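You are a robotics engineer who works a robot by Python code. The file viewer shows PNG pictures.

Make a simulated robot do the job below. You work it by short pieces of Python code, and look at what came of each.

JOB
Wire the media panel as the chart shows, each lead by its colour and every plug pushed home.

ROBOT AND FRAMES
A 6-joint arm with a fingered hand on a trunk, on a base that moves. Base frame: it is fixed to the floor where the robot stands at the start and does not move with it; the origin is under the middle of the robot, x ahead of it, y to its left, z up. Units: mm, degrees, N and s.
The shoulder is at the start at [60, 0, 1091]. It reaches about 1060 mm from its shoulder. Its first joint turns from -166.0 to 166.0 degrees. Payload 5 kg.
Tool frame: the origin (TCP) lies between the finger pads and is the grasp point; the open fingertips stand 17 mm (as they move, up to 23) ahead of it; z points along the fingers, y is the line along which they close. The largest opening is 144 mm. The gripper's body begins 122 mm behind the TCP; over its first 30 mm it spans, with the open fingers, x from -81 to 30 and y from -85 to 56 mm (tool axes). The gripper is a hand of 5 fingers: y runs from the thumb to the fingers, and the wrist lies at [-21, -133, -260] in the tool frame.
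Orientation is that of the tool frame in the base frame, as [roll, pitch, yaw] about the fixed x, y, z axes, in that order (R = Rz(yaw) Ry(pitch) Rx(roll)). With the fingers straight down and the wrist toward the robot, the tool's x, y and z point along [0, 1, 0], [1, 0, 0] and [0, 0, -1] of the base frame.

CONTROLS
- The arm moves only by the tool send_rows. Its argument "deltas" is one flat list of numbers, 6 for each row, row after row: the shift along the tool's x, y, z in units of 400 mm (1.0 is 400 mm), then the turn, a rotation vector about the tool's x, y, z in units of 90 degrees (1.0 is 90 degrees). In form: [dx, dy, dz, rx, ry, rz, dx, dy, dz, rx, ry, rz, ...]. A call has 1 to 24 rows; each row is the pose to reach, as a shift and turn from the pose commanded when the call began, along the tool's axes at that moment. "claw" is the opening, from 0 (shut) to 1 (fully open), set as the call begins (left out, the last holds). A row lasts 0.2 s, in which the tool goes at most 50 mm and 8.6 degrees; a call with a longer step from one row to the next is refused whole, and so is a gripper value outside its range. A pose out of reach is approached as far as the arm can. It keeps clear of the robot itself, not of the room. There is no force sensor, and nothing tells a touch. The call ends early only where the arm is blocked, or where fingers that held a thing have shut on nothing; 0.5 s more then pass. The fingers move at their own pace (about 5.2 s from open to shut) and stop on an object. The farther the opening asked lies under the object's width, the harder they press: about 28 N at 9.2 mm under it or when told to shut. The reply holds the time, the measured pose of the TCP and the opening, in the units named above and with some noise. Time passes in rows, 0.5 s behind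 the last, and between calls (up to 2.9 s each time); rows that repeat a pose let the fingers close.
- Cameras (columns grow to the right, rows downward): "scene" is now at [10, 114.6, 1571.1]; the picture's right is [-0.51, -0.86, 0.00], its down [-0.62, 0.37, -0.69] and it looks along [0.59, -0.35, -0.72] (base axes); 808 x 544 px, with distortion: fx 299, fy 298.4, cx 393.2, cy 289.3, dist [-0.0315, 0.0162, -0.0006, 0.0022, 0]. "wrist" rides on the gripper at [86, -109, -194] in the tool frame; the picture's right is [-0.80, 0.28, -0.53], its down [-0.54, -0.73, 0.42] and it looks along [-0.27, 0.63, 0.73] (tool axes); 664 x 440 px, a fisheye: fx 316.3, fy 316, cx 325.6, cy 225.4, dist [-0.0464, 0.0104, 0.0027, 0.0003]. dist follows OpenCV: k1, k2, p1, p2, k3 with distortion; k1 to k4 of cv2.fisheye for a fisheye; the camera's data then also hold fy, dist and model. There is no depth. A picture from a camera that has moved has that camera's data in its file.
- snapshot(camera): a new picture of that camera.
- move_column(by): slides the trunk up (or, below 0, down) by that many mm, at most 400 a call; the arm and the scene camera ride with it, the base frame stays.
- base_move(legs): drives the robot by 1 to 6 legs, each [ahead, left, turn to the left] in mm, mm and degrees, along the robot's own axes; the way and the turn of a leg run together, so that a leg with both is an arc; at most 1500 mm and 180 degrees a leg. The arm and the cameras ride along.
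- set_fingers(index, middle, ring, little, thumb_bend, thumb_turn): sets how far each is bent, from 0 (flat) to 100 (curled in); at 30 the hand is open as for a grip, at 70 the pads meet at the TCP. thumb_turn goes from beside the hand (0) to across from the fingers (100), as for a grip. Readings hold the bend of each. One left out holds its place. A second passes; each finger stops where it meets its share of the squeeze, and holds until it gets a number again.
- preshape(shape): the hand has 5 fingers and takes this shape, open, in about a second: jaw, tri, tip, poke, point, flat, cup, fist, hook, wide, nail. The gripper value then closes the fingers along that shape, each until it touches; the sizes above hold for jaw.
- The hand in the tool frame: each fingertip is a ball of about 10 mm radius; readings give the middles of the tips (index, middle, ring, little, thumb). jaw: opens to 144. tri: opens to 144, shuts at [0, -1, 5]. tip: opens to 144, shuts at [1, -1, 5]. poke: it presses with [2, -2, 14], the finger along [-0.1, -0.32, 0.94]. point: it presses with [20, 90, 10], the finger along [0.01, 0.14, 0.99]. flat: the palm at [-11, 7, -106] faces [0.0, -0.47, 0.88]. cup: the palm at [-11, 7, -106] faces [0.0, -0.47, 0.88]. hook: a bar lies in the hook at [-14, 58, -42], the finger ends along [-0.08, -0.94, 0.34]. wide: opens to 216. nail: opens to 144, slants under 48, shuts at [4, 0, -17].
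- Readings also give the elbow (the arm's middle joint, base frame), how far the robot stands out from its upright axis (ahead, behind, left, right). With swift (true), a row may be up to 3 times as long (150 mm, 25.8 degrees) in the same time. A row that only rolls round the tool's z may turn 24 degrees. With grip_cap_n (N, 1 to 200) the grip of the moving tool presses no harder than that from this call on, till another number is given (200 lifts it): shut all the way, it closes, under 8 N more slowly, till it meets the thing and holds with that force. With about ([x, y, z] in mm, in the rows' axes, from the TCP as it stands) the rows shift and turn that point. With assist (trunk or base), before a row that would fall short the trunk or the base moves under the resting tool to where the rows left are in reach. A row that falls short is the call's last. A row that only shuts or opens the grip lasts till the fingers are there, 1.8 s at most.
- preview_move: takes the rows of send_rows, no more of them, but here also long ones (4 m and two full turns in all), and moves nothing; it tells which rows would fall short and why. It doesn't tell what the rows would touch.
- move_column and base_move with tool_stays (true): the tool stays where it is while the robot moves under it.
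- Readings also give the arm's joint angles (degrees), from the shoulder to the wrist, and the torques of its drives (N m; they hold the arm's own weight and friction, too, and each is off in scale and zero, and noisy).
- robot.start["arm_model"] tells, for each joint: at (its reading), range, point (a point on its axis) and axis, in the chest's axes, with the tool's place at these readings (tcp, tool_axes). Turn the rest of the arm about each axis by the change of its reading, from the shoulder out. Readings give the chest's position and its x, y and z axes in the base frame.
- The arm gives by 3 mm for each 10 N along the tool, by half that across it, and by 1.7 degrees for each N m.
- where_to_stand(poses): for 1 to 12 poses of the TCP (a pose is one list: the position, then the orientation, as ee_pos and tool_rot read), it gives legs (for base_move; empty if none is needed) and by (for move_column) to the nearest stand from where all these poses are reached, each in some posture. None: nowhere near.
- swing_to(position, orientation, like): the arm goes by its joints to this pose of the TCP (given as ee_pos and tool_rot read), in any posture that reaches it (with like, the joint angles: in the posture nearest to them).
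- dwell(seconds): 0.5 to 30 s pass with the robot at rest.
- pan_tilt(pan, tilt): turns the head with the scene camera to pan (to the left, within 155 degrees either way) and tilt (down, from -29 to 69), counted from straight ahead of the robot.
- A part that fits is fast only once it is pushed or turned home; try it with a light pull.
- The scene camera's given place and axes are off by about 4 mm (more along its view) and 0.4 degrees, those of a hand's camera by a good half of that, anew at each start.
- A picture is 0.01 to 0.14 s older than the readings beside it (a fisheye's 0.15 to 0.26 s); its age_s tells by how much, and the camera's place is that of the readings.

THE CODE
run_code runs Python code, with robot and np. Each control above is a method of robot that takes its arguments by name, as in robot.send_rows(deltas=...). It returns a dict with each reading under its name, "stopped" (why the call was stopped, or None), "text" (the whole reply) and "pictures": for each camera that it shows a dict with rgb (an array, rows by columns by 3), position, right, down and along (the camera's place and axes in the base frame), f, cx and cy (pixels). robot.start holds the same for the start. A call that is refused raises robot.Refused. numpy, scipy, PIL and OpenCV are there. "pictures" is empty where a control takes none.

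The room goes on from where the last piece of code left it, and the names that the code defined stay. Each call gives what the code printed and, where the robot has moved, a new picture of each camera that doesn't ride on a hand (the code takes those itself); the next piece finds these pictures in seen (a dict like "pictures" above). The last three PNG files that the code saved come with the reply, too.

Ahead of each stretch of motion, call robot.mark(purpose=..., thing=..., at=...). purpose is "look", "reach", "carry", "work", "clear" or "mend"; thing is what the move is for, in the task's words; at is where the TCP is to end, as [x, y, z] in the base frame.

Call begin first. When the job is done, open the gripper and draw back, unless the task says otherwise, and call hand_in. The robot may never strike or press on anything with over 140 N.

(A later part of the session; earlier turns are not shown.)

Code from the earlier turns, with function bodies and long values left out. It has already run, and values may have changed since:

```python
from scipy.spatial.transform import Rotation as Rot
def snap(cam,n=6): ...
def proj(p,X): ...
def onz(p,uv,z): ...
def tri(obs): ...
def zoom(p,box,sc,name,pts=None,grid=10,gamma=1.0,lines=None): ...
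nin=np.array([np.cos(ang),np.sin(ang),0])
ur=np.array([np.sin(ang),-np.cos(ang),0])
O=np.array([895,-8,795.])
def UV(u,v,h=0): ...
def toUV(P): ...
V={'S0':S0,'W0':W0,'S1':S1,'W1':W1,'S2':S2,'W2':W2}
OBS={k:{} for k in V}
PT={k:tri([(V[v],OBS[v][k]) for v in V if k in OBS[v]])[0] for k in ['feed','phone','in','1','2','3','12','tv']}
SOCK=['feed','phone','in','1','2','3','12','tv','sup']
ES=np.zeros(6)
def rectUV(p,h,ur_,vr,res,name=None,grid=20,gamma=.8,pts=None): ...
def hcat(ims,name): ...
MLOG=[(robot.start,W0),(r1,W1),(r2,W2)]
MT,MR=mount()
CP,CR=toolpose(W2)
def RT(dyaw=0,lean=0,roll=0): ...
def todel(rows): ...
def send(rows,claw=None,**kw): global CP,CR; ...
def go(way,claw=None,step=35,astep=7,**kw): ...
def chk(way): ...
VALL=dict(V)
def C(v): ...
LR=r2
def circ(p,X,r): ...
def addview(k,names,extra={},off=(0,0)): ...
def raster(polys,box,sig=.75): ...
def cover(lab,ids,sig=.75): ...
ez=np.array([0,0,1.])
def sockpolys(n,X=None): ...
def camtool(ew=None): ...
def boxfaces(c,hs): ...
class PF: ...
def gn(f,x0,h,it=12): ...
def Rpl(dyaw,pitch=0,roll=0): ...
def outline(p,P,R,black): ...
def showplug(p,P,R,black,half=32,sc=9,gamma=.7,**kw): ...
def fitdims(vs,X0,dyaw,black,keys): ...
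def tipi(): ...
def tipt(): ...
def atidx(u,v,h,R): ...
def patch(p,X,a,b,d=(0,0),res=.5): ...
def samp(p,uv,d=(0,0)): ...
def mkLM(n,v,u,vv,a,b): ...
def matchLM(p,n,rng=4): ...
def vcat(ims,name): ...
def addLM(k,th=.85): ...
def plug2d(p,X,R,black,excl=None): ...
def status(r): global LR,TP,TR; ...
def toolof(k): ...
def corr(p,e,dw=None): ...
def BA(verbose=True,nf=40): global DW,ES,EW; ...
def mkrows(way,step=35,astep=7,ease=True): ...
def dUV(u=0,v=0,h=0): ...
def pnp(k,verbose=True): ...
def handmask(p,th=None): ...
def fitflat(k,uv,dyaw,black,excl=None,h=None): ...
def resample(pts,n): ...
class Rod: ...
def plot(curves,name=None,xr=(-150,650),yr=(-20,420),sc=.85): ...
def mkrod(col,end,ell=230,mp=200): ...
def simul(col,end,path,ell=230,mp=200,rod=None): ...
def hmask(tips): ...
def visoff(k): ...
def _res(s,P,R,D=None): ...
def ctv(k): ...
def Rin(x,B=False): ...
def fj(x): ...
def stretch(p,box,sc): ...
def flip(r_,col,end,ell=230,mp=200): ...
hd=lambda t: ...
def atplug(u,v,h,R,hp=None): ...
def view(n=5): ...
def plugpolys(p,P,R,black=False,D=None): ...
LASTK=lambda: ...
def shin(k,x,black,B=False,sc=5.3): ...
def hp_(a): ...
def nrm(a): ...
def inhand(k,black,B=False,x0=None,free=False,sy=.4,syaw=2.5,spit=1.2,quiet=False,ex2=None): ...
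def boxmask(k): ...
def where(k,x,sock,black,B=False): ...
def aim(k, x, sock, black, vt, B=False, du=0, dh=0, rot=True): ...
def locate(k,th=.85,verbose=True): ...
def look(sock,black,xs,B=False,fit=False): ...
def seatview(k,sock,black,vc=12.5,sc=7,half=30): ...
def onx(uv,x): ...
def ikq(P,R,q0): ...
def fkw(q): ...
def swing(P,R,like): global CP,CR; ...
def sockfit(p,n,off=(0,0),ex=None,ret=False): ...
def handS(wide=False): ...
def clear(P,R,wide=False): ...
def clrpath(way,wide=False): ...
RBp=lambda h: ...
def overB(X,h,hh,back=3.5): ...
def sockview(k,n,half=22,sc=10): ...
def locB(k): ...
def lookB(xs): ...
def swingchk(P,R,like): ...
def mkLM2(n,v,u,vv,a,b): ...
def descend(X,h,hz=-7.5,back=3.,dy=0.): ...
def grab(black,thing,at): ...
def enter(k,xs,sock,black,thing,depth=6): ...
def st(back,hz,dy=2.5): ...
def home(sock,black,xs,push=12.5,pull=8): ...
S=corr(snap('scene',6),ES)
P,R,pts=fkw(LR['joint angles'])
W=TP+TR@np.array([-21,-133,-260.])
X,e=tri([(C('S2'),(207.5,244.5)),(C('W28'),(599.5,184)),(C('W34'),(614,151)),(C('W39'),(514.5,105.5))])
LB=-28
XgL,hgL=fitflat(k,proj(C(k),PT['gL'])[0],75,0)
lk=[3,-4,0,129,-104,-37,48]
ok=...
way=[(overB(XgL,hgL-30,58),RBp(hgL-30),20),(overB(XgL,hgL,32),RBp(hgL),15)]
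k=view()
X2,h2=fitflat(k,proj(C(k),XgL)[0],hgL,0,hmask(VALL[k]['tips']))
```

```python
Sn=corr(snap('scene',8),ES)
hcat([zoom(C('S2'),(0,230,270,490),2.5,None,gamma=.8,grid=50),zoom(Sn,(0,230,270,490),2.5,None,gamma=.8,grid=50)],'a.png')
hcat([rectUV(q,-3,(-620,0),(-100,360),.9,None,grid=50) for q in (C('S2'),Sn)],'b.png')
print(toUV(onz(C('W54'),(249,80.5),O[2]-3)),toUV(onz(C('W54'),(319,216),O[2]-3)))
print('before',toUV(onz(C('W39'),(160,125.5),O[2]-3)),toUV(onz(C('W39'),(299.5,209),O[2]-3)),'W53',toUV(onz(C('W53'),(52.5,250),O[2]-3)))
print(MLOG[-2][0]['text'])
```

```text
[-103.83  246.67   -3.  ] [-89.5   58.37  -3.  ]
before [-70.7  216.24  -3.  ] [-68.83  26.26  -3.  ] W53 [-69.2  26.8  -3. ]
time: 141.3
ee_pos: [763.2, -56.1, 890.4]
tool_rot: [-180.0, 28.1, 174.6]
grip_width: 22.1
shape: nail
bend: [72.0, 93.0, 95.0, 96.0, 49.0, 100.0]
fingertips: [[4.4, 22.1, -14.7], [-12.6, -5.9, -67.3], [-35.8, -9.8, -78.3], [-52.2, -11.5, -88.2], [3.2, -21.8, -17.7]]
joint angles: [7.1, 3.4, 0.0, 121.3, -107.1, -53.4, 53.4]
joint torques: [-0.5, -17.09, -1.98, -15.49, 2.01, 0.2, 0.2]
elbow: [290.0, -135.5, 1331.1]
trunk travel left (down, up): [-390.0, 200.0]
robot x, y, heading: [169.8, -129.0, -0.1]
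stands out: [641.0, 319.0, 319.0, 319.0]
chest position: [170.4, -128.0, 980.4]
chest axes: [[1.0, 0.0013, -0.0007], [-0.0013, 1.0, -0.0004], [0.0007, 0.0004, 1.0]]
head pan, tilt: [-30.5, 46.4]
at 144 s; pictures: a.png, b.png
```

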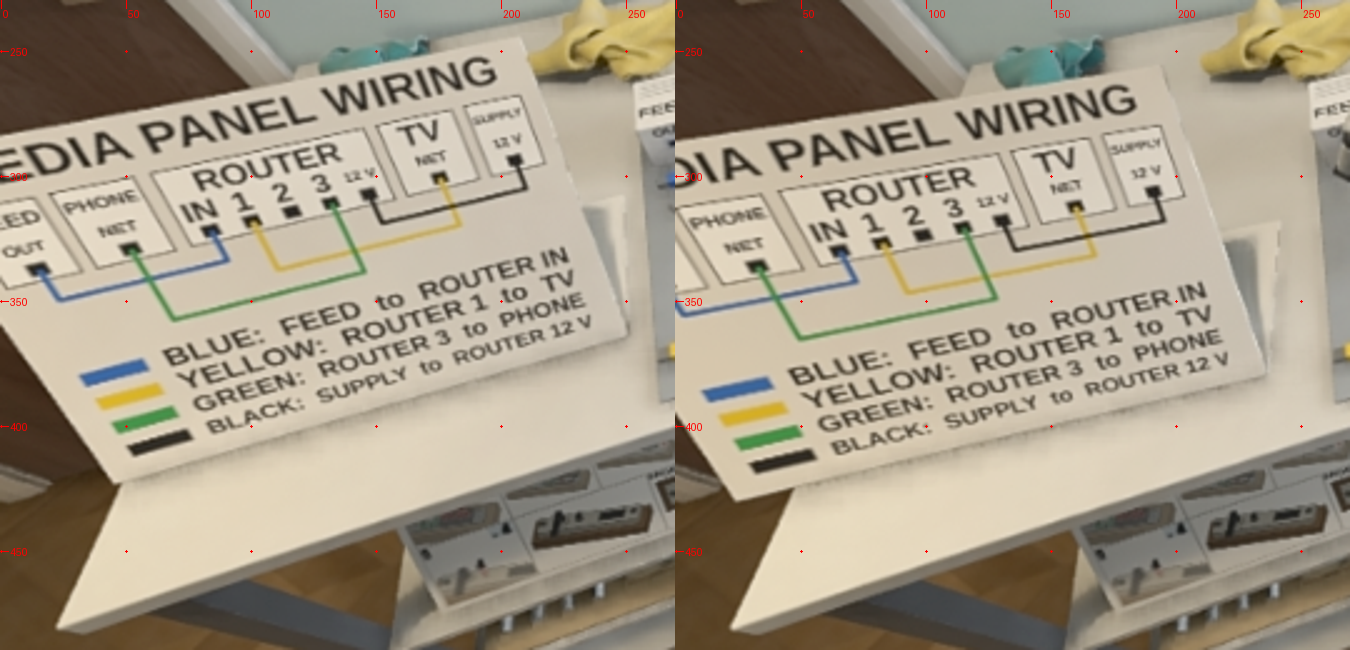

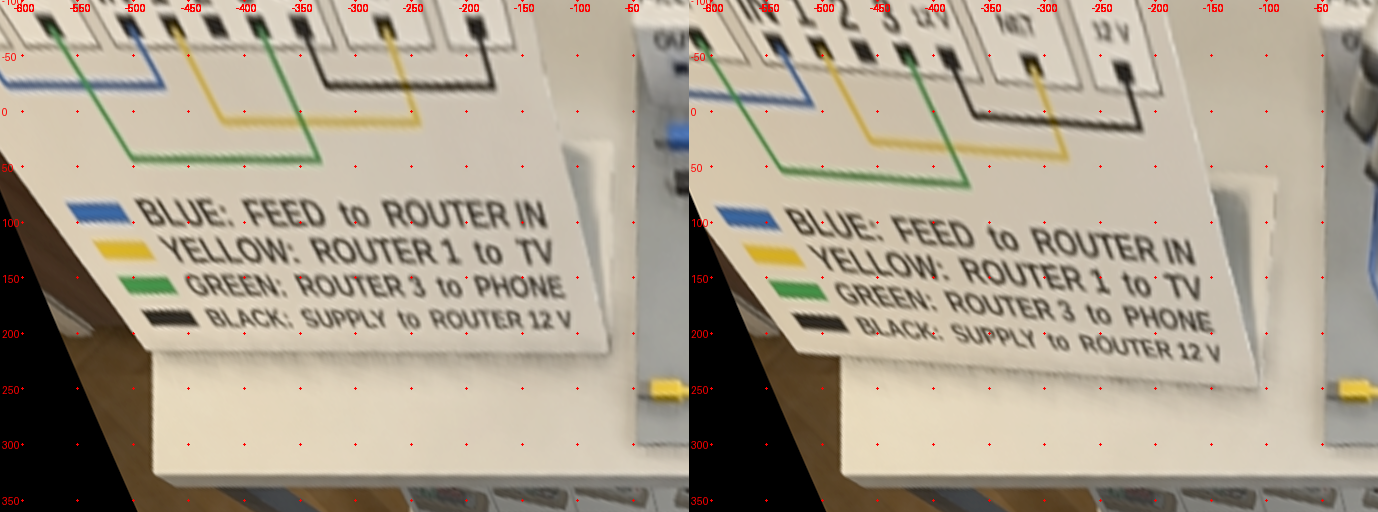

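```python
ft=np.array(LR['fingertips']); mid=(ft[0]+ft[4])/2; off=visoff('W55')*[1,1,0]
way=[(overB(X2,h2,22)-off,RBp(h2),8),(overB(X2,h2,10)-off,RBp(h2),6)]; go(way)
k=view(); P,R=toolof(k)
X3,h3=fitflat(k,proj(C(k),X2)[0],h2,0,hmask(VALL[k]['tips'])); print('in tool',R.T@(X3-P))
hcat([zoom(VALL[k],(260,200,400,350),4.6,None,gamma=.55,lines=outline(C(k),X3,Rpl(h3),0)),zoom(VALL['W31'],(260,200,400,350),4.6,None,gamma=.55)],'a.png')
```

```text
t 145.5 stop None | TCP uvh [ 44.42 101.09  -0.86] err cam [ 1.6  -0.29  2.01] ee [ 0.89 -0.03  0.32] rot err [-0.2  -0.04  0.15] [-0.23  0.1   0.14] grip 23.4
   idx [  3.9  23.2 -16. ] thumb [  2.8 -23.5 -17.7] uvh [ 49.1  126.27  11.53] [60.88 81.07 13.34] q [5.6, 38.1, 0.0, 84.7, -111.3, -108.9, 34.5] tq [0.91, -27.57, -1.84, -11.5, 1.46, -0.72, 0.25] chest [171.6, -127.5, 981.3]
view W56
plug at [ 50.04 102.22   4.51] heading 76.2 rms 1.27
in tool [ 3.31 -0.84 -9.36]
at 146 s; pictures: scene, a.png
```

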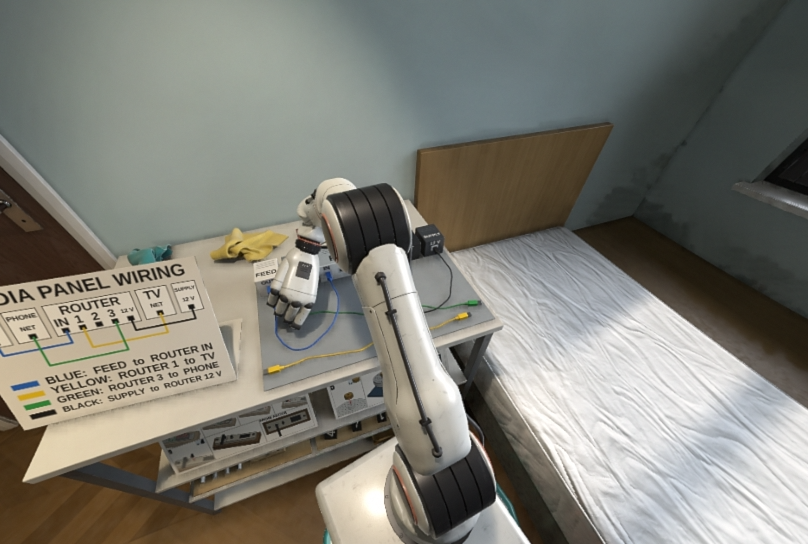

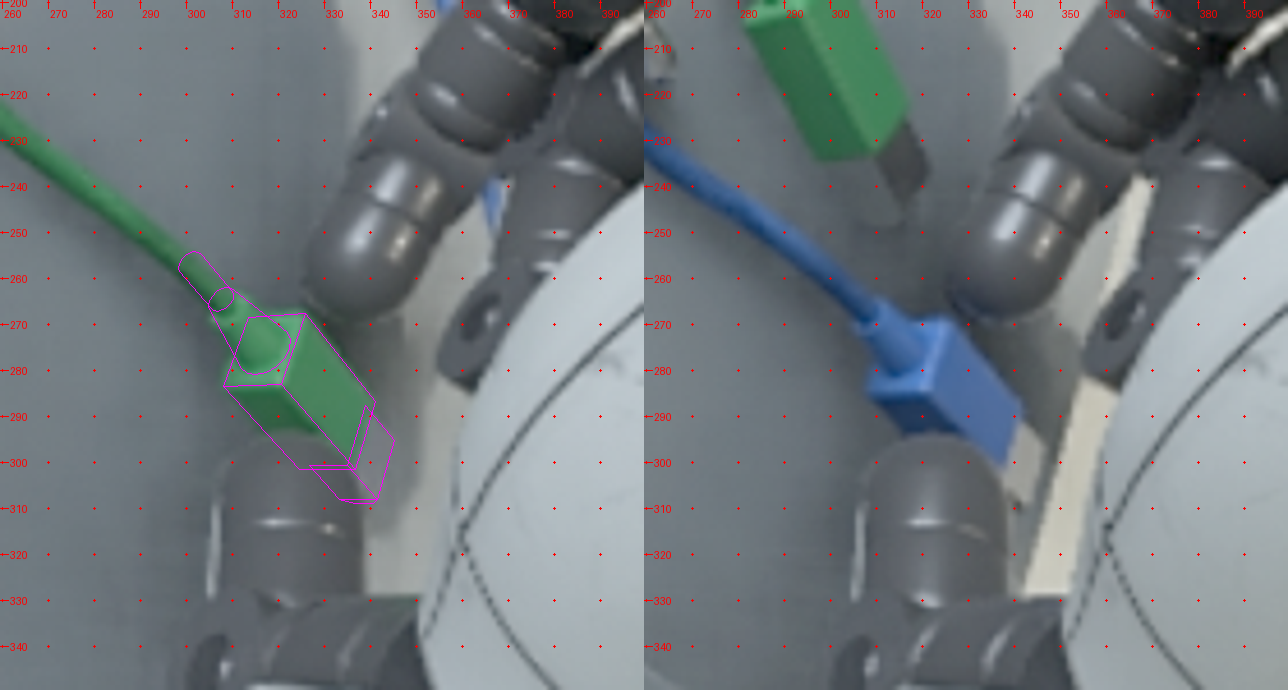

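```python
xB0=np.r_[R.T@(X3-P),0,0,0]
send([(CP+dUV(0,0,-.5),CR)],claw=0,grip_cap_n=10)
if LR['grip_width']>18: send([(CP,CR)],claw=0)
robot.mark(purpose='carry',thing='left plug of the green lead, to PHONE NET',at=(PT['phone']-6*nin-8*ez).tolist())
HP=np.array([3,-1.5,-10.]); us=toUV(PT['phone'])[0]
way=[(CP+dUV(0,0,13),CR,8),(atplug(56,98,32,RBp(66)),RBp(66),16),(atplug(76,74,37,RBp(25)),RBp(25),20),(atplug(us,52,33,RBp(0)),RBp(0),18)]
clrpath(way); go(way,claw=0,grip_cap_n=22)
FM={}
def fpatch(p,X,a,b,res=.5):
    U,H=np.meshgrid(np.arange(-a,a+.01,res),np.arange(-b,b+.01,res))
    return proj(p,(X+U[...,None]*ur-H[...,None]*ez).reshape(-1,3)).reshape(*U.shape,2).astype(np.float32)
for n,v,u,h,a,b in (('Fout','W40',0,52,24,9),('Fin','W27',169,52,14,9),('Fnet','W34',86,52,22,9)):
    X=UV(u,0,h); PT[n]=X; p=C(v); FM[n]=(a,b,nrm(samp(p,fpatch(p,X,a,b))))
def matchF(p,n,rng=4):
    a,b,T=FM[n]; uv=fpatch(p,PT[n],a,b)
    if uv.min()<3 or uv[...,0].max()>660 or uv[...,1].max()>437: return None,0
    sc=lambda d:(nrm(samp(p,uv,d))*T).sum()
    best=max([np.array([i,j],float) for i in range(-rng,rng+1) for j in range(-rng,rng+1)],key=sc)
    for st in (.5,.25,.12,.06): best=max([best+[i*st,j*st] for i in(-1,0,1) for j in(-1,0,1)],key=sc)
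    return best,sc(best)
k=view(); x4=inhand(k,0,True,x0=xB0,spit=3); p=C(k)
for n in FM: print(n,matchF(p,n))
zoom(VALL[k],(0,0,664,440),2,'a.png',grid=50,gamma=.7,pts=proj(C(k),[PT[n] for n in SOCK[:4]])); hcat([shin(k,x4,0,True,8),sockview(k,'phone',28,12)],'c.png')
```

```text
t 147.0 stop None | TCP uvh [ 44.84 100.65  -1.3 ] err cam [ 2.01 -0.72  2.06] ee [ 1.31 -0.51  0.42] rot err [-0.17 -0.01  0.14] [-0.08  0.1   0.05] grip 9.6
   idx [  4.   13.8 -16.1] thumb [  3.  -17.7 -18.5] uvh [ 52.04 116.78  11.08] [60.34 86.39 13.55] q [5.6, 38.1, 0.0, 84.6, -111.4, -108.9, 34.5] tq [-0.44, -26.46, -1.6, -11.66, 1.5, -0.6, 0.2] chest [171.6, -127.6, 981.3]
box 31.4 ring row 14 | chart 80.3 little row 1 | mat 1.7 index row 0 | 
t 150.5 stop None | TCP uvh [86.28 43.28 26.18] err cam [ 0.73 -1.38  0.6 ] ee [-1.17  0.22  0.57] rot err [0.   0.09 0.24] [0.06 0.   0.11] grip 7.6
   idx [  4.   13.8 -16.1] thumb [  2.7 -16.2 -18.1] uvh [72.46 54.3  38.56] [102.47  54.2   40.88] q [9.2, 14.8, 0.0, 116.1, -102.8, -47.9, 45.9] tq [0.17, -21.69, -1.79, -14.59, 1.87, -0.2, 0.16] chest [171.3, -127.6, 981.3]
view W57
inhand W57 [ 2.83 -1.47 -8.98  0.21  1.84 -0.69] mid [  3.35  -1.2  -17.1 ] rms 1.31 tip [-20.42  -1.38   2.44]
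Fout (array([1.63, 4.93]), np.float32(0.15712169))
Fin (array([1.94, 0.06]), np.float32(0.97878224))
Fnet (array([-4.93,  3.07]), np.float32(0.100393906))
at 151 s; pictures: scene, a.png, c.png
```

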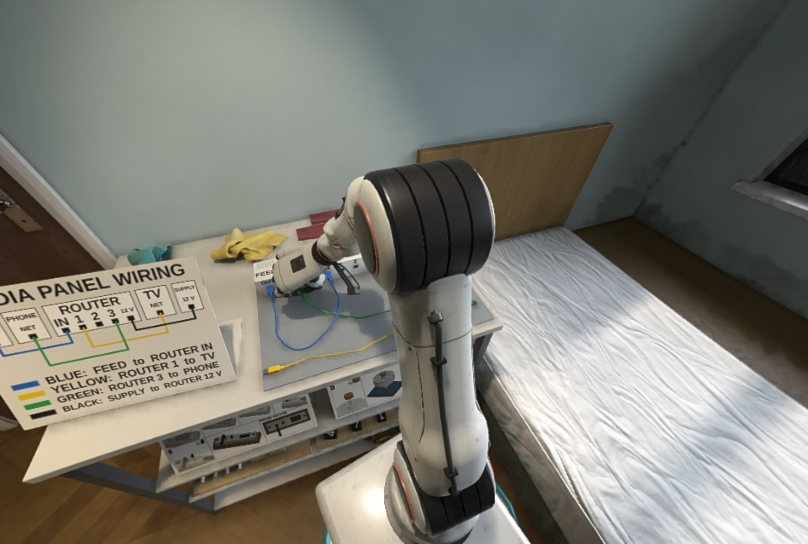

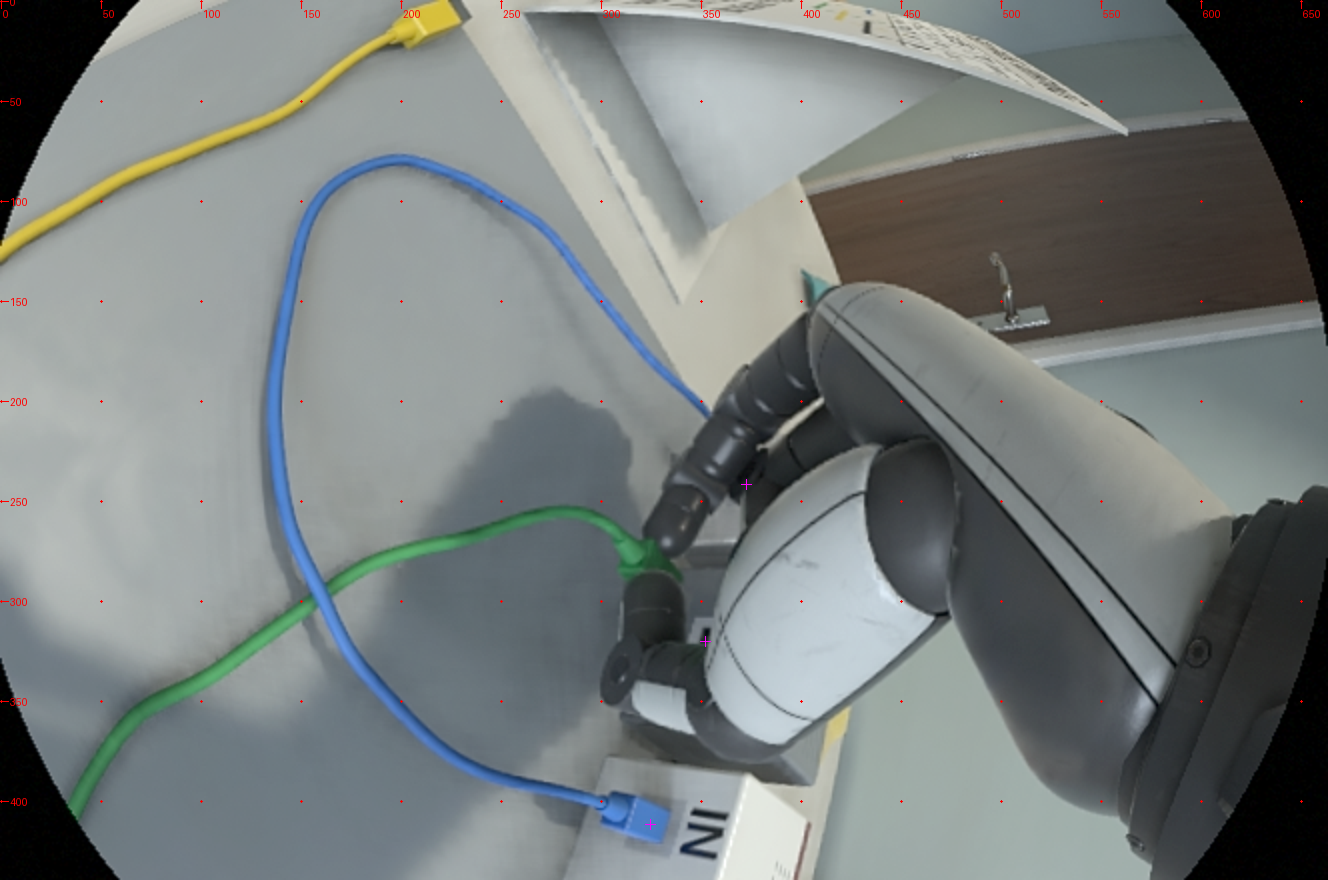

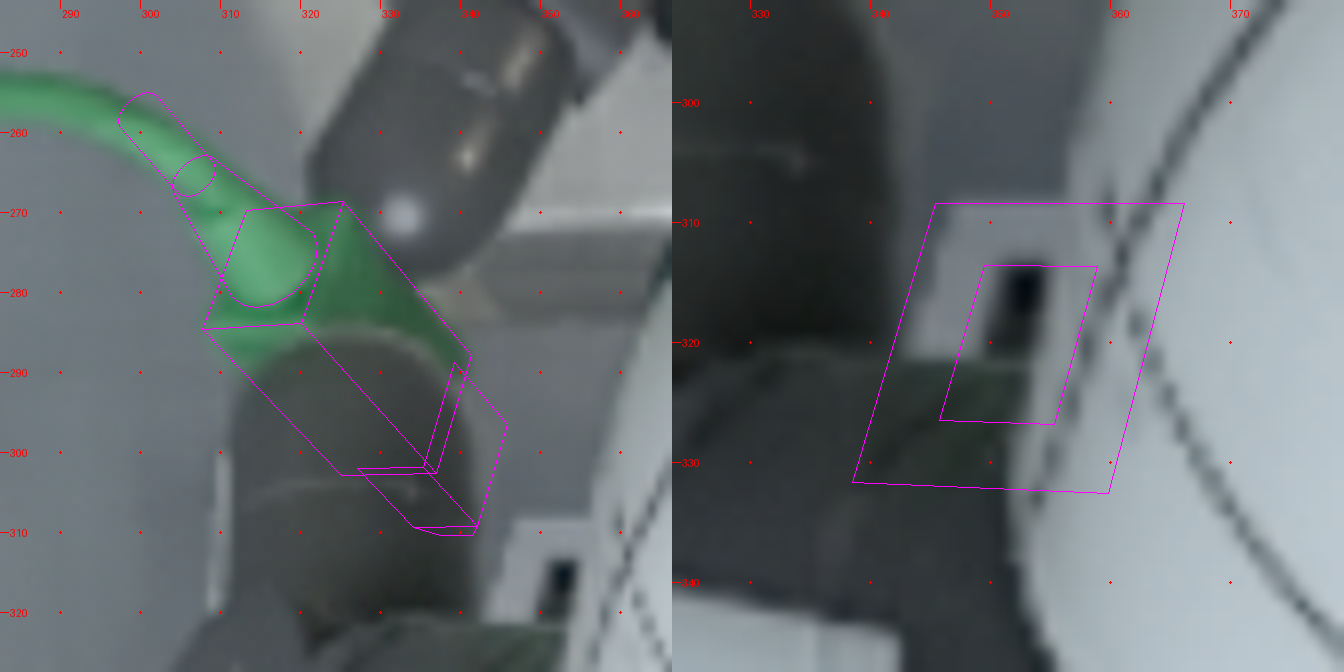

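```python
import inspect
print(CP,CR, toUV(CP))
print(list(OBS.keys())[-5:], OBS.get('W57'))
```

```text
[813.21 -88.79 833.83] [[-0.87  0.18  0.46]
 [ 0.16  0.98 -0.08]
 [-0.47  0.   -0.88]] [85.55 44.66 25.58]
['W50', 'W51', 'W52', 'W53', 'W55'] None
at 151 s; pictures: none, as the robot has not moved
```

```python
p=C('W57')
d,s=matchF(p,'Fin'); print(d,s)
OBS['W57']={'Fin':proj(p,PT['Fin'])[0]+d,'phone':proj(p,PT['phone'])[0]+np.array([1.7,0])}
pnp('W57'); where('W57',x4,'phone',0,True)
Pa,Ra=aim('W57',x4,'phone',0,4,True); print(toUV(Pa),toUV(CP),np.degrees(Rot.from_matrix(CR.T@Ra).as_rotvec()))
hcat([zoom(VALL['W57'],(0,0,664,440),1.5,None,grid=50,gamma=.7),sockview('W57','phone',half=26,sc=10)],'a.png')
hcat([shin('W57',x4,0,True,sc=9)],'b.png')
```

```text
[1.94 0.06] 0.97878224
pnp W57 2 rms 0.01 TCP [85.02 44.8  24.77] vis-cmd [-0.53  0.14 -0.81] rot [0.04 0.21 0.24]
  rel socket: tip [-0.56 25.66  0.1 ] centre [-0.58 51.55 -0.63] yaw,pitch,roll [-0.03  1.63 -0.6 ]
[86.06 23.19 26.04] [85.55 44.66 25.58] [-0.55  1.63  0.25]
at 151 s; pictures: a.png, b.png
```

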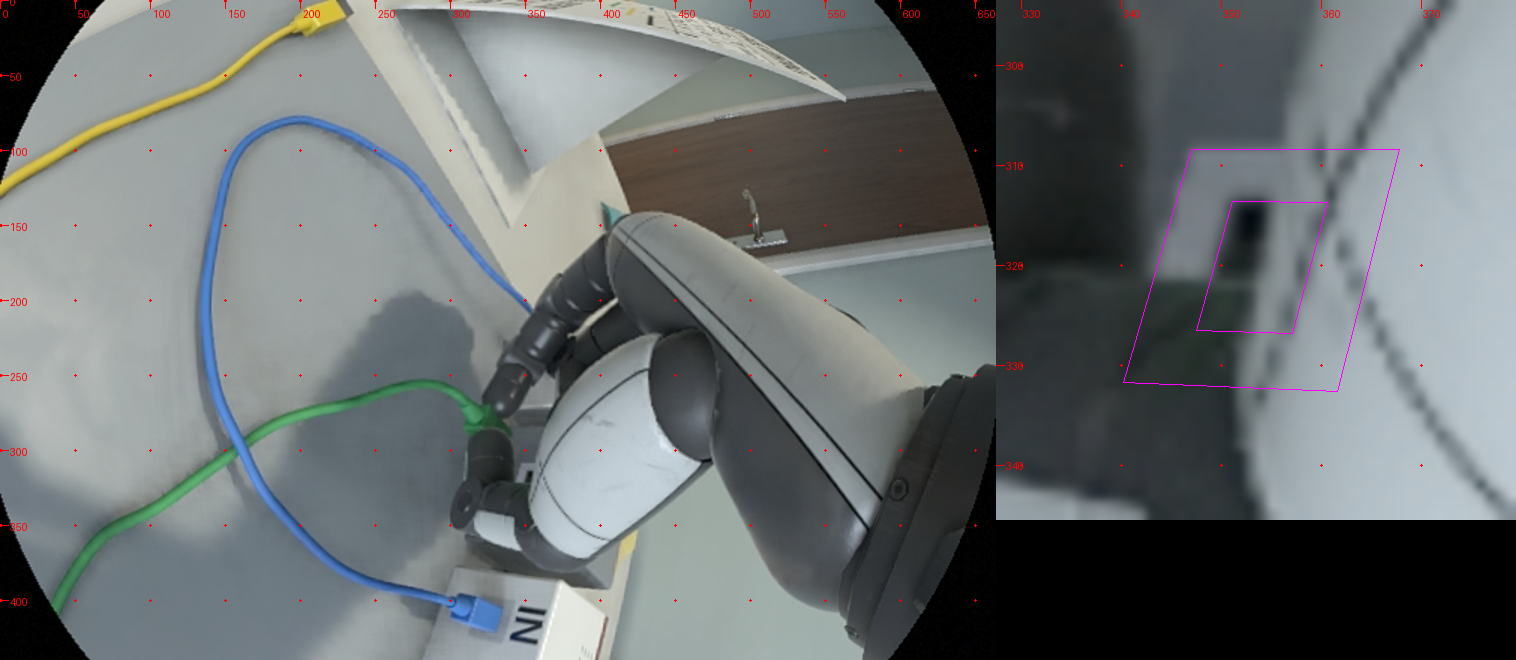

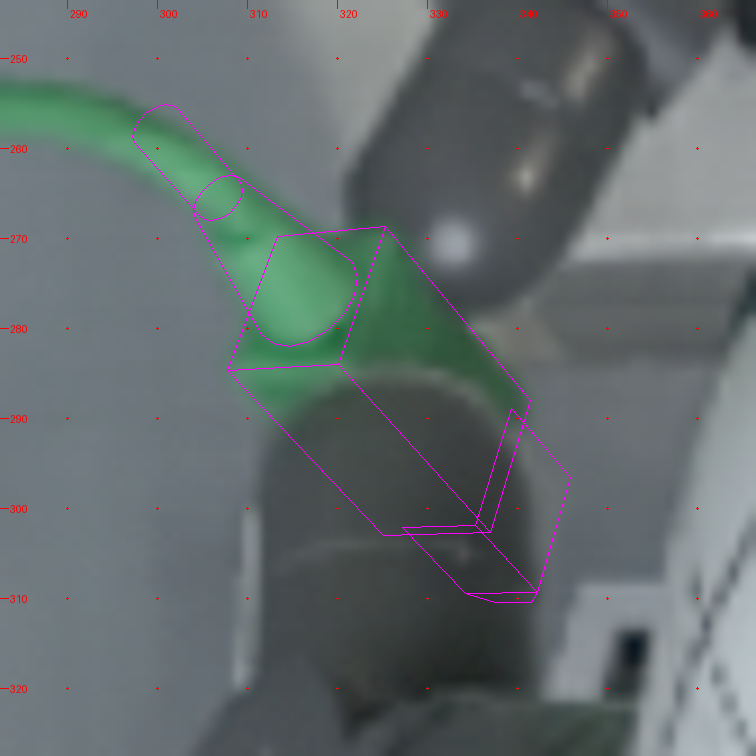

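```python
Pa,Ra=aim('W57',x4,'phone',0,4,True); Pb,_=aim('W57',x4,'phone',0,-7,True)
robot.mark(purpose='work',thing='green plug into PHONE',at=aim('W57',x4,'phone',0,-13,True)[0].tolist())
go([(Pa,Ra,6),(Pb,Ra,2.5)])
def locG(k):
    p=C(k); d,s=matchF(p,'Fin'); print('Fin',d,s)
    OBS[k]={'Fin':proj(p,PT['Fin'])[0]+d} if s>.8 else {}
    pnp(k)
k=view(); locG(k); x5=inhand(k,0,True,x0=x4); where(k,x5,'phone',0,True)
hcat([zoom(VALL[k],(200,150,500,440),2.5,None,grid=50,gamma=.7),shin(k,x5,0,True,sc=9)],'a.png')
```

```text
t 152.9 stop None | TCP uvh [87.3  11.7  26.21] err cam [ 1.25 -0.49  0.17] ee [ 0.72  0.76 -0.49] rot err [ 0.14 -0.23 -0.1 ] [ 0.26 -0.13 -0.21] grip 7.7
   idx [  4.   13.8 -16.1] thumb [  4.2 -15.5 -18.1] uvh [73.61 22.5  38.91] [102.92  23.55  40.4 ] q [9.6, 19.8, 0.0, 108.7, -105.4, -50.7, 51.1] tq [1.16, -23.83, -2.0, -15.86, 2.28, 0.71, -0.03] chest [171.2, -127.5, 981.3]
view W58
Fin [0.44 0.81] 0.9799597
pnp W58 1 rms 0.01 TCP [85.4  12.5  25.77] vis-cmd [-0.65  0.3  -0.27] rot [ 0.11 -0.19 -0.12]
inhand W58 [ 2.98 -1.11 -8.26  1.02  0.3  -0.71] mid [  4.1   -0.85 -17.1 ] rms 1.43 tip [-19.95  -0.65   3.77]
  rel socket: tip [-0.99 -6.97 -0.72] centre [-0.48 18.92 -0.21] yaw,pitch,roll [ 1.12 -1.13 -0.24]
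at 153 s; pictures: scene, a.png
```

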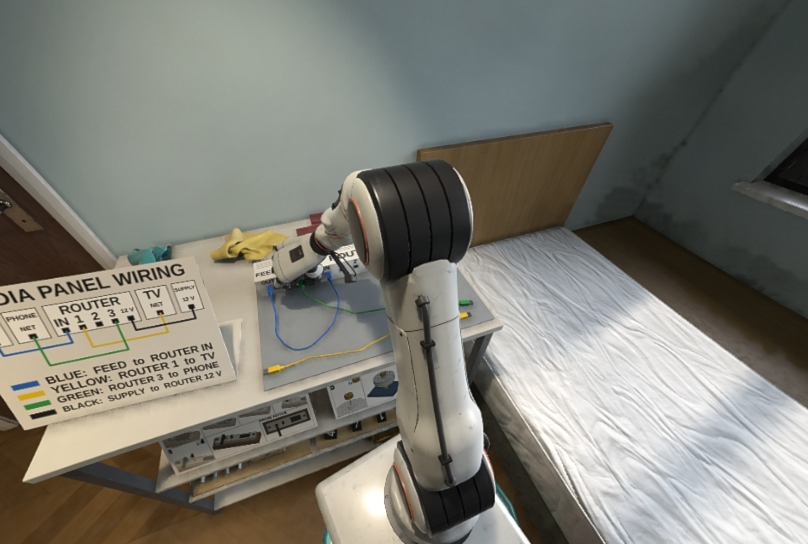

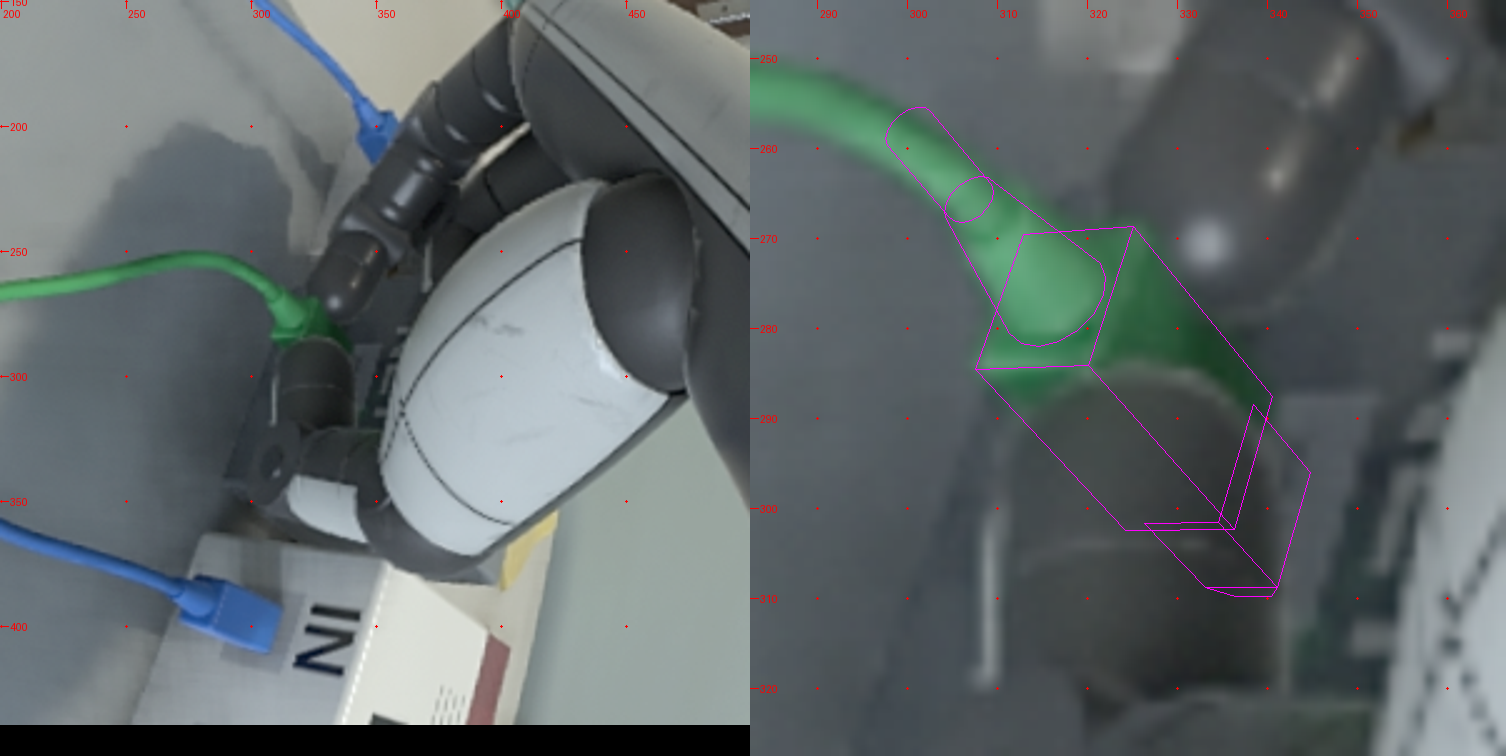

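```python
go([(CP+dUV(0,-12,0),CR,2.5)])
k=view(); locG(k); x6=inhand(k,0,True,x0=x5); where(k,x6,'phone',0,True); ka=k
P,R=toolof(k); vc=toUV(P+R@x6[:3])[1]; print('vc',vc)
ims=[shin(k,x6,0,True,sc=9)]
if vc<13.8:
    go([(CP+dUV(0,8,0),CR,3)])
    k=view(); locG(k); x7=inhand(k,0,True,x0=x6); where(k,x7,'phone',0,True); ims.append(shin(k,x7,0,True,sc=9))
hcat(ims,'a.png')
```

```text
t 154.4 stop None | TCP uvh [85.7   5.12 26.99] err cam [-0.36  4.93  0.95] ee [-0.45  4.53  0.11] rot err [ 0.12 -0.28 -0.36] [ 0.13 -0.03 -0.48] grip 7.8
   idx [  3.4  13.3 -15.8] thumb [  4.2 -15.5 -18.1] uvh [72.52 15.32 39.66] [101.34  16.92  41.19] q [9.6, 21.0, 0.0, 106.9, -106.0, -51.1, 51.9] tq [2.78, -25.81, -2.14, -19.35, 3.0, 2.66, -0.42] chest [170.3, -127.3, 980.4]
view W59
Fin [3.12 1.06] 0.9758364
pnp W59 1 rms 0.02 TCP [85.04  3.58 24.68] vis-cmd [-1.02  3.38 -1.36] rot [ 0.13 -0.12 -0.38]
inhand W59 [ 3.86 -1.27 -8.7  -0.02  0.38  0.38] mid [  3.8   -1.1  -16.95] rms 1.40 tip [-19.09  -1.28   3.31]
  rel socket: tip [ -0.8  -14.92  -1.8 ] centre [-0.67 10.97 -1.29] yaw,pitch,roll [ 0.3  -1.12  0.7 ]
vc 10.90814483347195
t 155.8 stop None | TCP uvh [86.44  6.25 25.96] err cam [ 0.39 -1.94 -0.08] ee [ 1.12 -3.24  0.51] rot err [ 0.11 -0.24 -0.03] [ 0.16 -0.23 -0.21] grip 7.2
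   idx [  4.1  14.  -16. ] thumb [  3.5 -16.  -18.1] uvh [72.55 17.09 38.55] [102.57  17.49  40.44] q [9.7, 20.4, 0.0, 107.7, -105.6, -50.8, 51.4] tq [1.63, -24.06, -2.1, -13.36, 1.6, -0.26, 0.25] chest [170.5, -128.0, 979.8]
view W60
Fin [-0.06 -0.25] 0.9768538
pnp W60 1 rms 0.00 TCP [85.88  6.72 26.3 ] vis-cmd [-0.18 -1.48  0.26] rot [ 0.12 -0.25 -0.03]
inhand W60 [ 2.2  -1.13 -6.58  0.14  0.13 -0.37] mid [  3.8   -1.   -17.05] rms 1.47 tip [-20.7   -1.07   5.52]
  rel socket: tip [ -0.07 -14.2   -1.41] centre [-0.   11.7  -0.84] yaw,pitch,roll [ 0.15 -1.24  0.11]
at 156 s; pictures: scene, a.png
```

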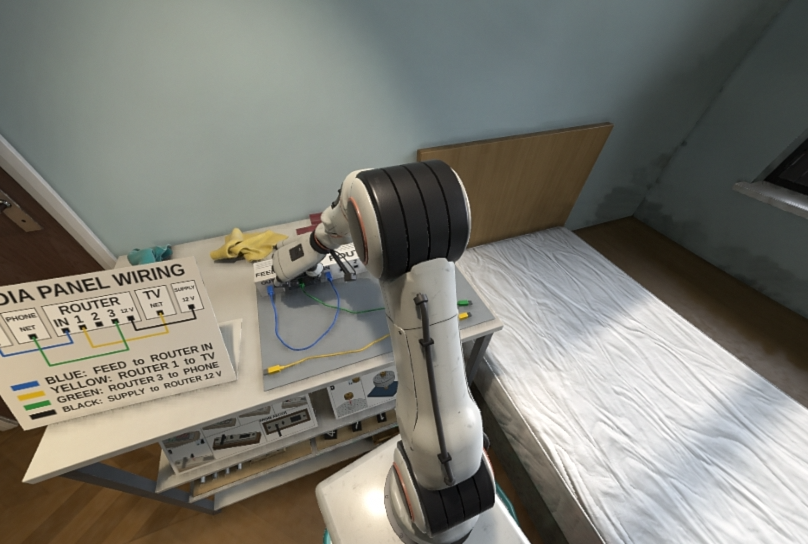

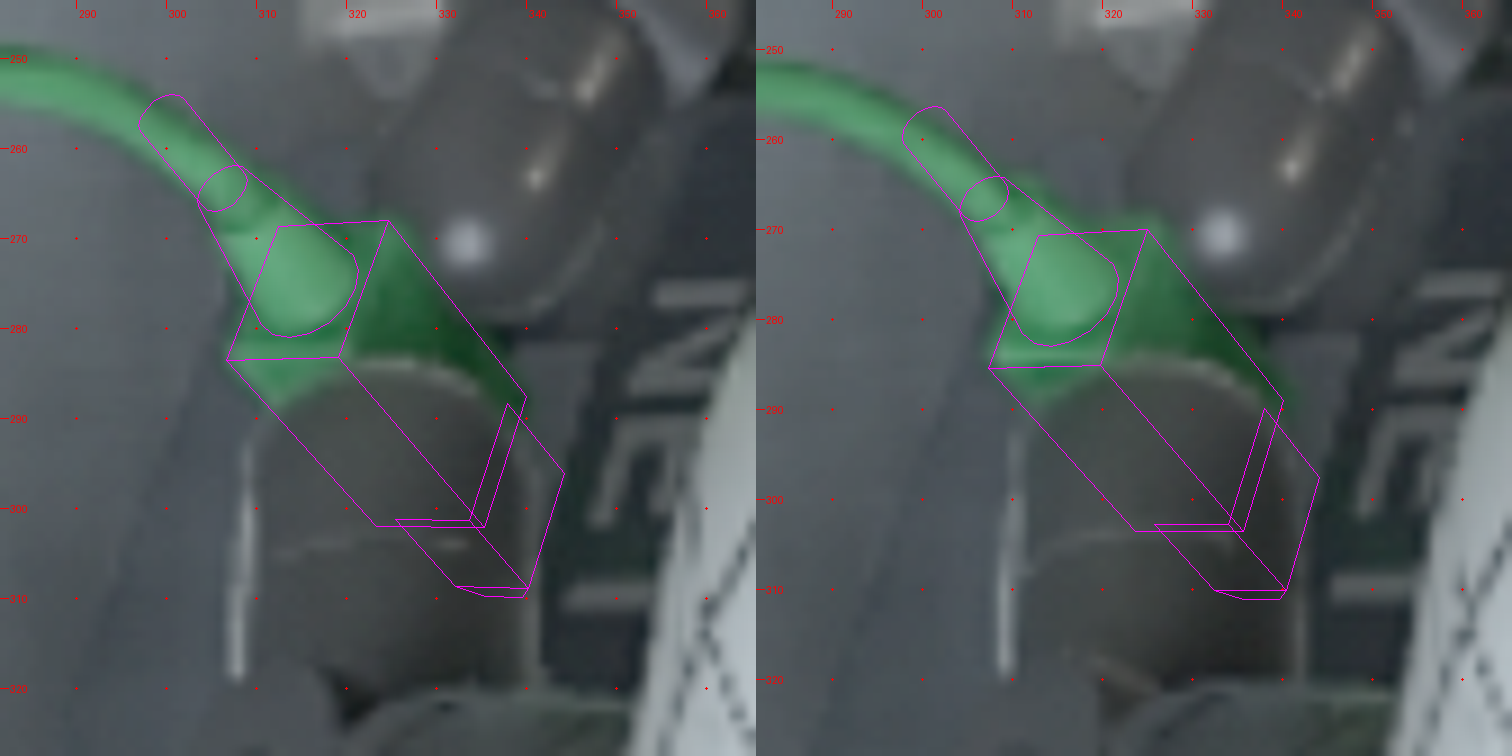

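```python
Pq=CP+dUV(0,16,28)
robot.mark(purpose='clear',thing='green plug in PHONE',at=Pq.tolist())
send([(CP,CR)],claw=.15)
go([(Pq,CR)])
k=view(); locG(k)
hcat([zoom(VALL[k],(200,150,500,440),2.5,None,grid=50,gamma=.7),seatview(k,'phone',0,13,sc=9)],'a.png')
rectUV(corr(snap('scene'),ES),3,(-100,600),(-60,330),.5,'b.png',grid=50)
print(robot.start['arm_model'])
```

```text
t 157.3 stop None | TCP uvh [88.23  8.75 25.07] err cam [ 2.17  0.56 -0.96] ee [ 2.05 -0.87  0.51] rot err [ 0.25 -0.16 -0.05] [ 0.16 -0.03 -0.21] grip 22.6
   idx [  2.9  21.6 -16.3] thumb [  3.2 -22.2 -18.1] uvh [66.7  18.61 38.49] [110.51  19.71  39.7 ] q [9.7, 20.4, 0.0, 107.8, -105.6, -50.9, 51.5] tq [-0.19, -24.26, -1.71, -13.86, 2.02, 0.07, 0.14] chest [170.0, -128.1, 979.9]
t 158.0 stop None | TCP uvh [85.72 23.22 54.69] err cam [-0.34 -0.97  0.66] ee [ 1.15 -0.35 -0.39] rot err [-0.04 -0.02  0.08] [ 0.05  0.07 -0.03] grip 22.6
   idx [  2.9  21.6 -16.3] thumb [  3.2 -22.2 -18.1] uvh [64.27 33.06 68.26] [108.08  34.15  69.23] q [9.7, 15.9, 0.0, 109.5, -107.4, -52.7, 55.6] tq [1.02, -21.69, -1.59, -15.0, 2.02, 0.17, 0.17] chest [170.0, -128.1, 979.8]
view W61
Fin [ 0.81 -1.56] 0.97932667
pnp W61 1 rms 0.02 TCP [86.81 23.61 53.87] vis-cmd [ 0.75 -0.58 -0.17] rot [ 0.06 -0.01  0.13]
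{'at': [56.63, -17.86, 0.0, 124.8, 18.83, 66.47, -91.11], 'range': [[-164.0, 164.0], [-84.0, 118.0], [0.0, 0.0], [2.0, 147.0], [-164.0, 164.0], [-164.0, 164.0], [-172.0, 172.0]], 'point': [[59.9, 0.1, -171.4], [59.9, 0.1, 0.2], [42.0, 27.3, 101.3], [20.7, 59.6, 348.9], [96.1, -54.8, 348.1], [242.9, -277.7, 266.8], [285.0, -277.7, 210.9]], 'axis': [[0.0001, -0.0001, -1.0], [0.8351, 0.5501, 0.0], [0.0, 0.0, 0.0], [0.8351, 0.5501, 0.0], [0.5262, -0.7989, -0.2914], [0.9924, -0.0168, 0.1217], [0.6019, -0.0001, -0.7986]], 'slides': [False, False, False, False, False, False, False], 'tcp': [376.2, -256.4, 6.6], 'tool_axes': [[0.0, 1.0, -0.0001], [1.0, 0.0, 0.0001], [0.0001, -0.0001, -1.0]]}
at 158 s; pictures: scene, a.png, b.png
```

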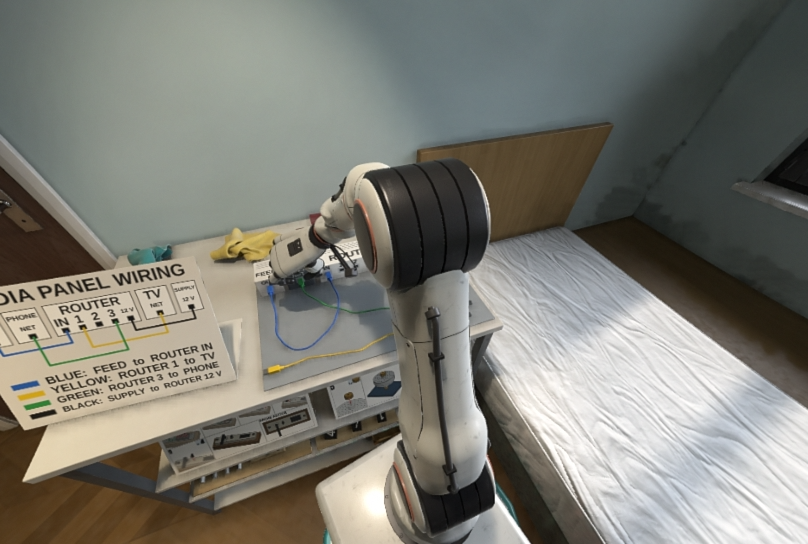

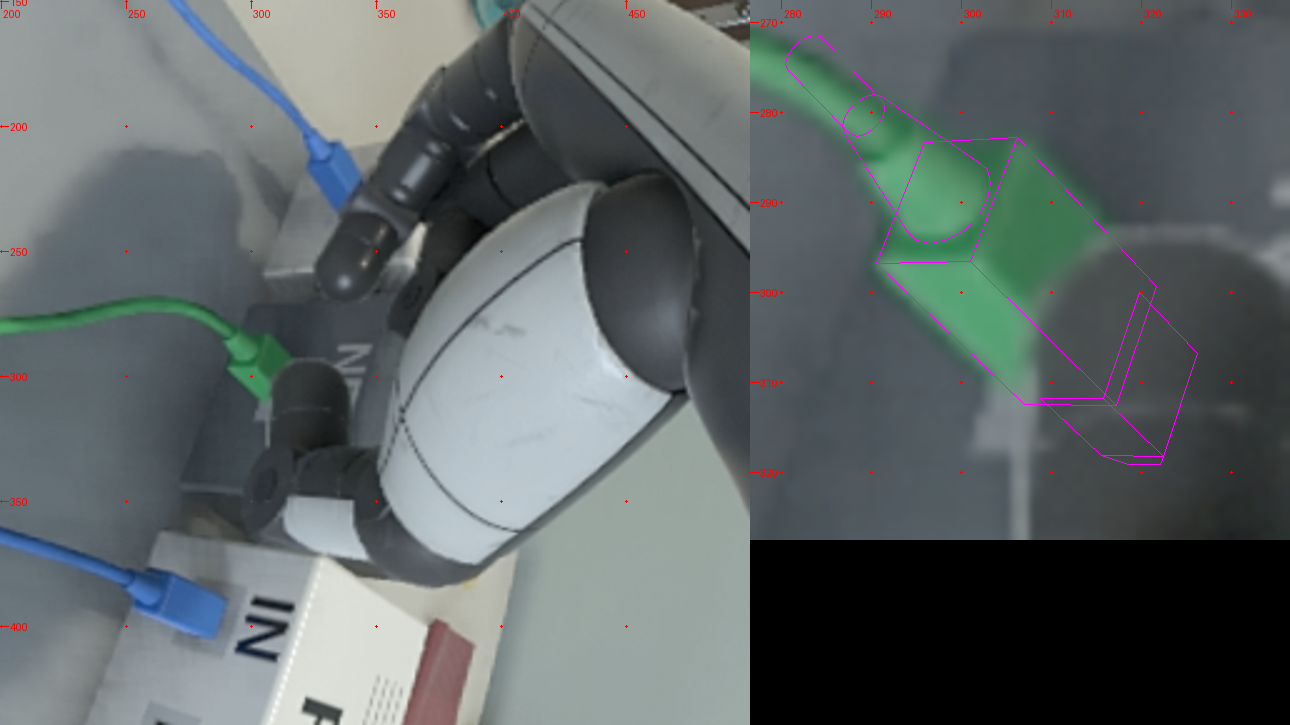

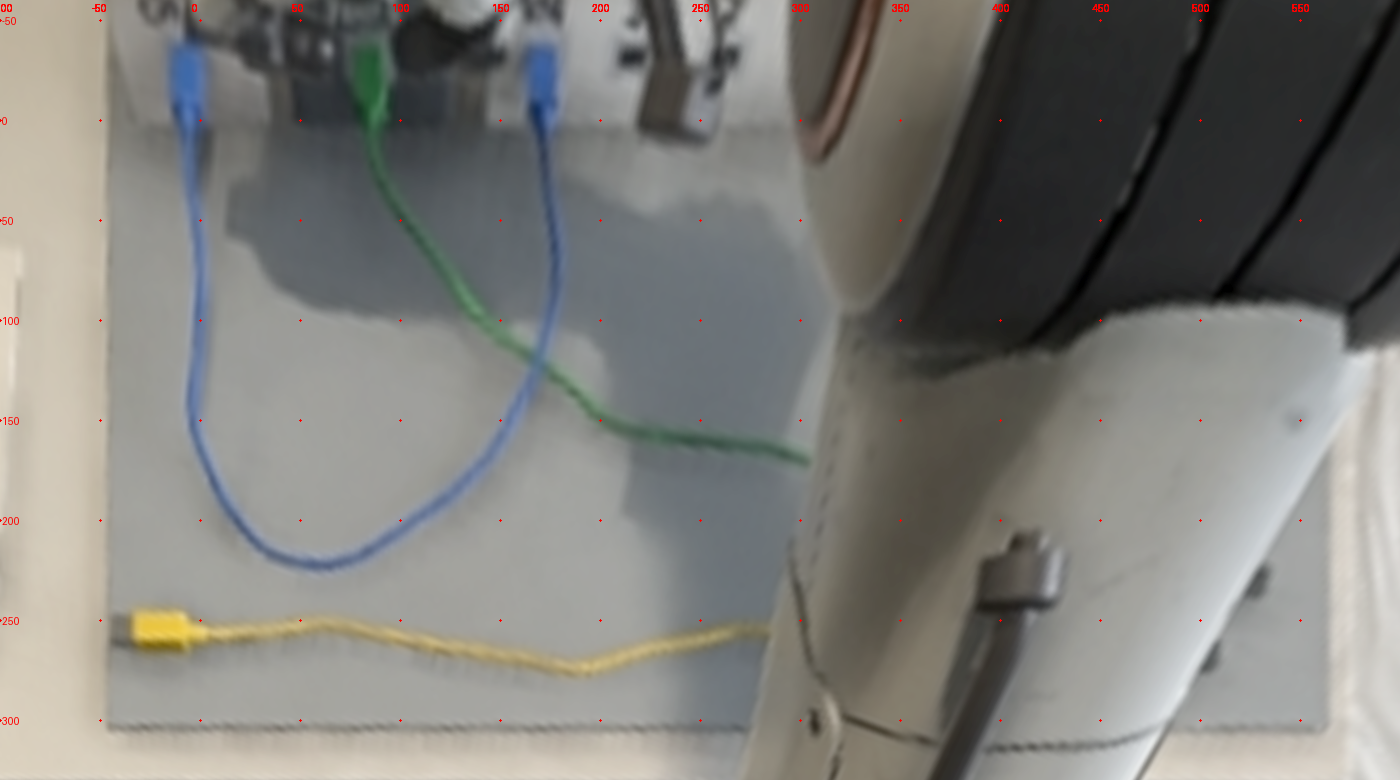

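```python
qa=np.array(LR['joint angles'])
Rg=RT(-104); Pg=atplug(508,232,45,Rg,np.array([5.5,-1.5,-11]))
for like in ([60,-10,0,118,-55,45,100],[60,-10,0,118,0,100,100],[60,0,0,100,0,100,-100]):
    print(ikq(Pg,Rg,like))
print(ikq(atplug(301,13,32,RT(0),np.array([5.5,-1.5,-11])),RT(0),[20,5,0,118,-55,45,65]))
print(qa)
```

```text
(array([ 39.21,  30.  ,   0.  ,  88.96, -49.86, 119.72, 125.95]), np.float64(4.38995017665782e-13))
(array([ 39.21,  30.  ,   0.  ,  88.96, -49.86, 119.72, 125.95]), np.float64(2.4368280866630476e-13))
(array([  25.84,   15.94,    0.  ,  116.02,  -45.6 ,   79.5 , -172.  ]), np.float64(139.60478758538474))
(array([  4.28,  28.84,   0.  ,  92.74, -63.21,  81.06,  91.21]), np.float64(3.656566453993636e-13))
[   9.7   15.9    0.   109.5 -107.4  -52.7   55.6]
at 158 s; pictures: none, as the robot has not moved
```

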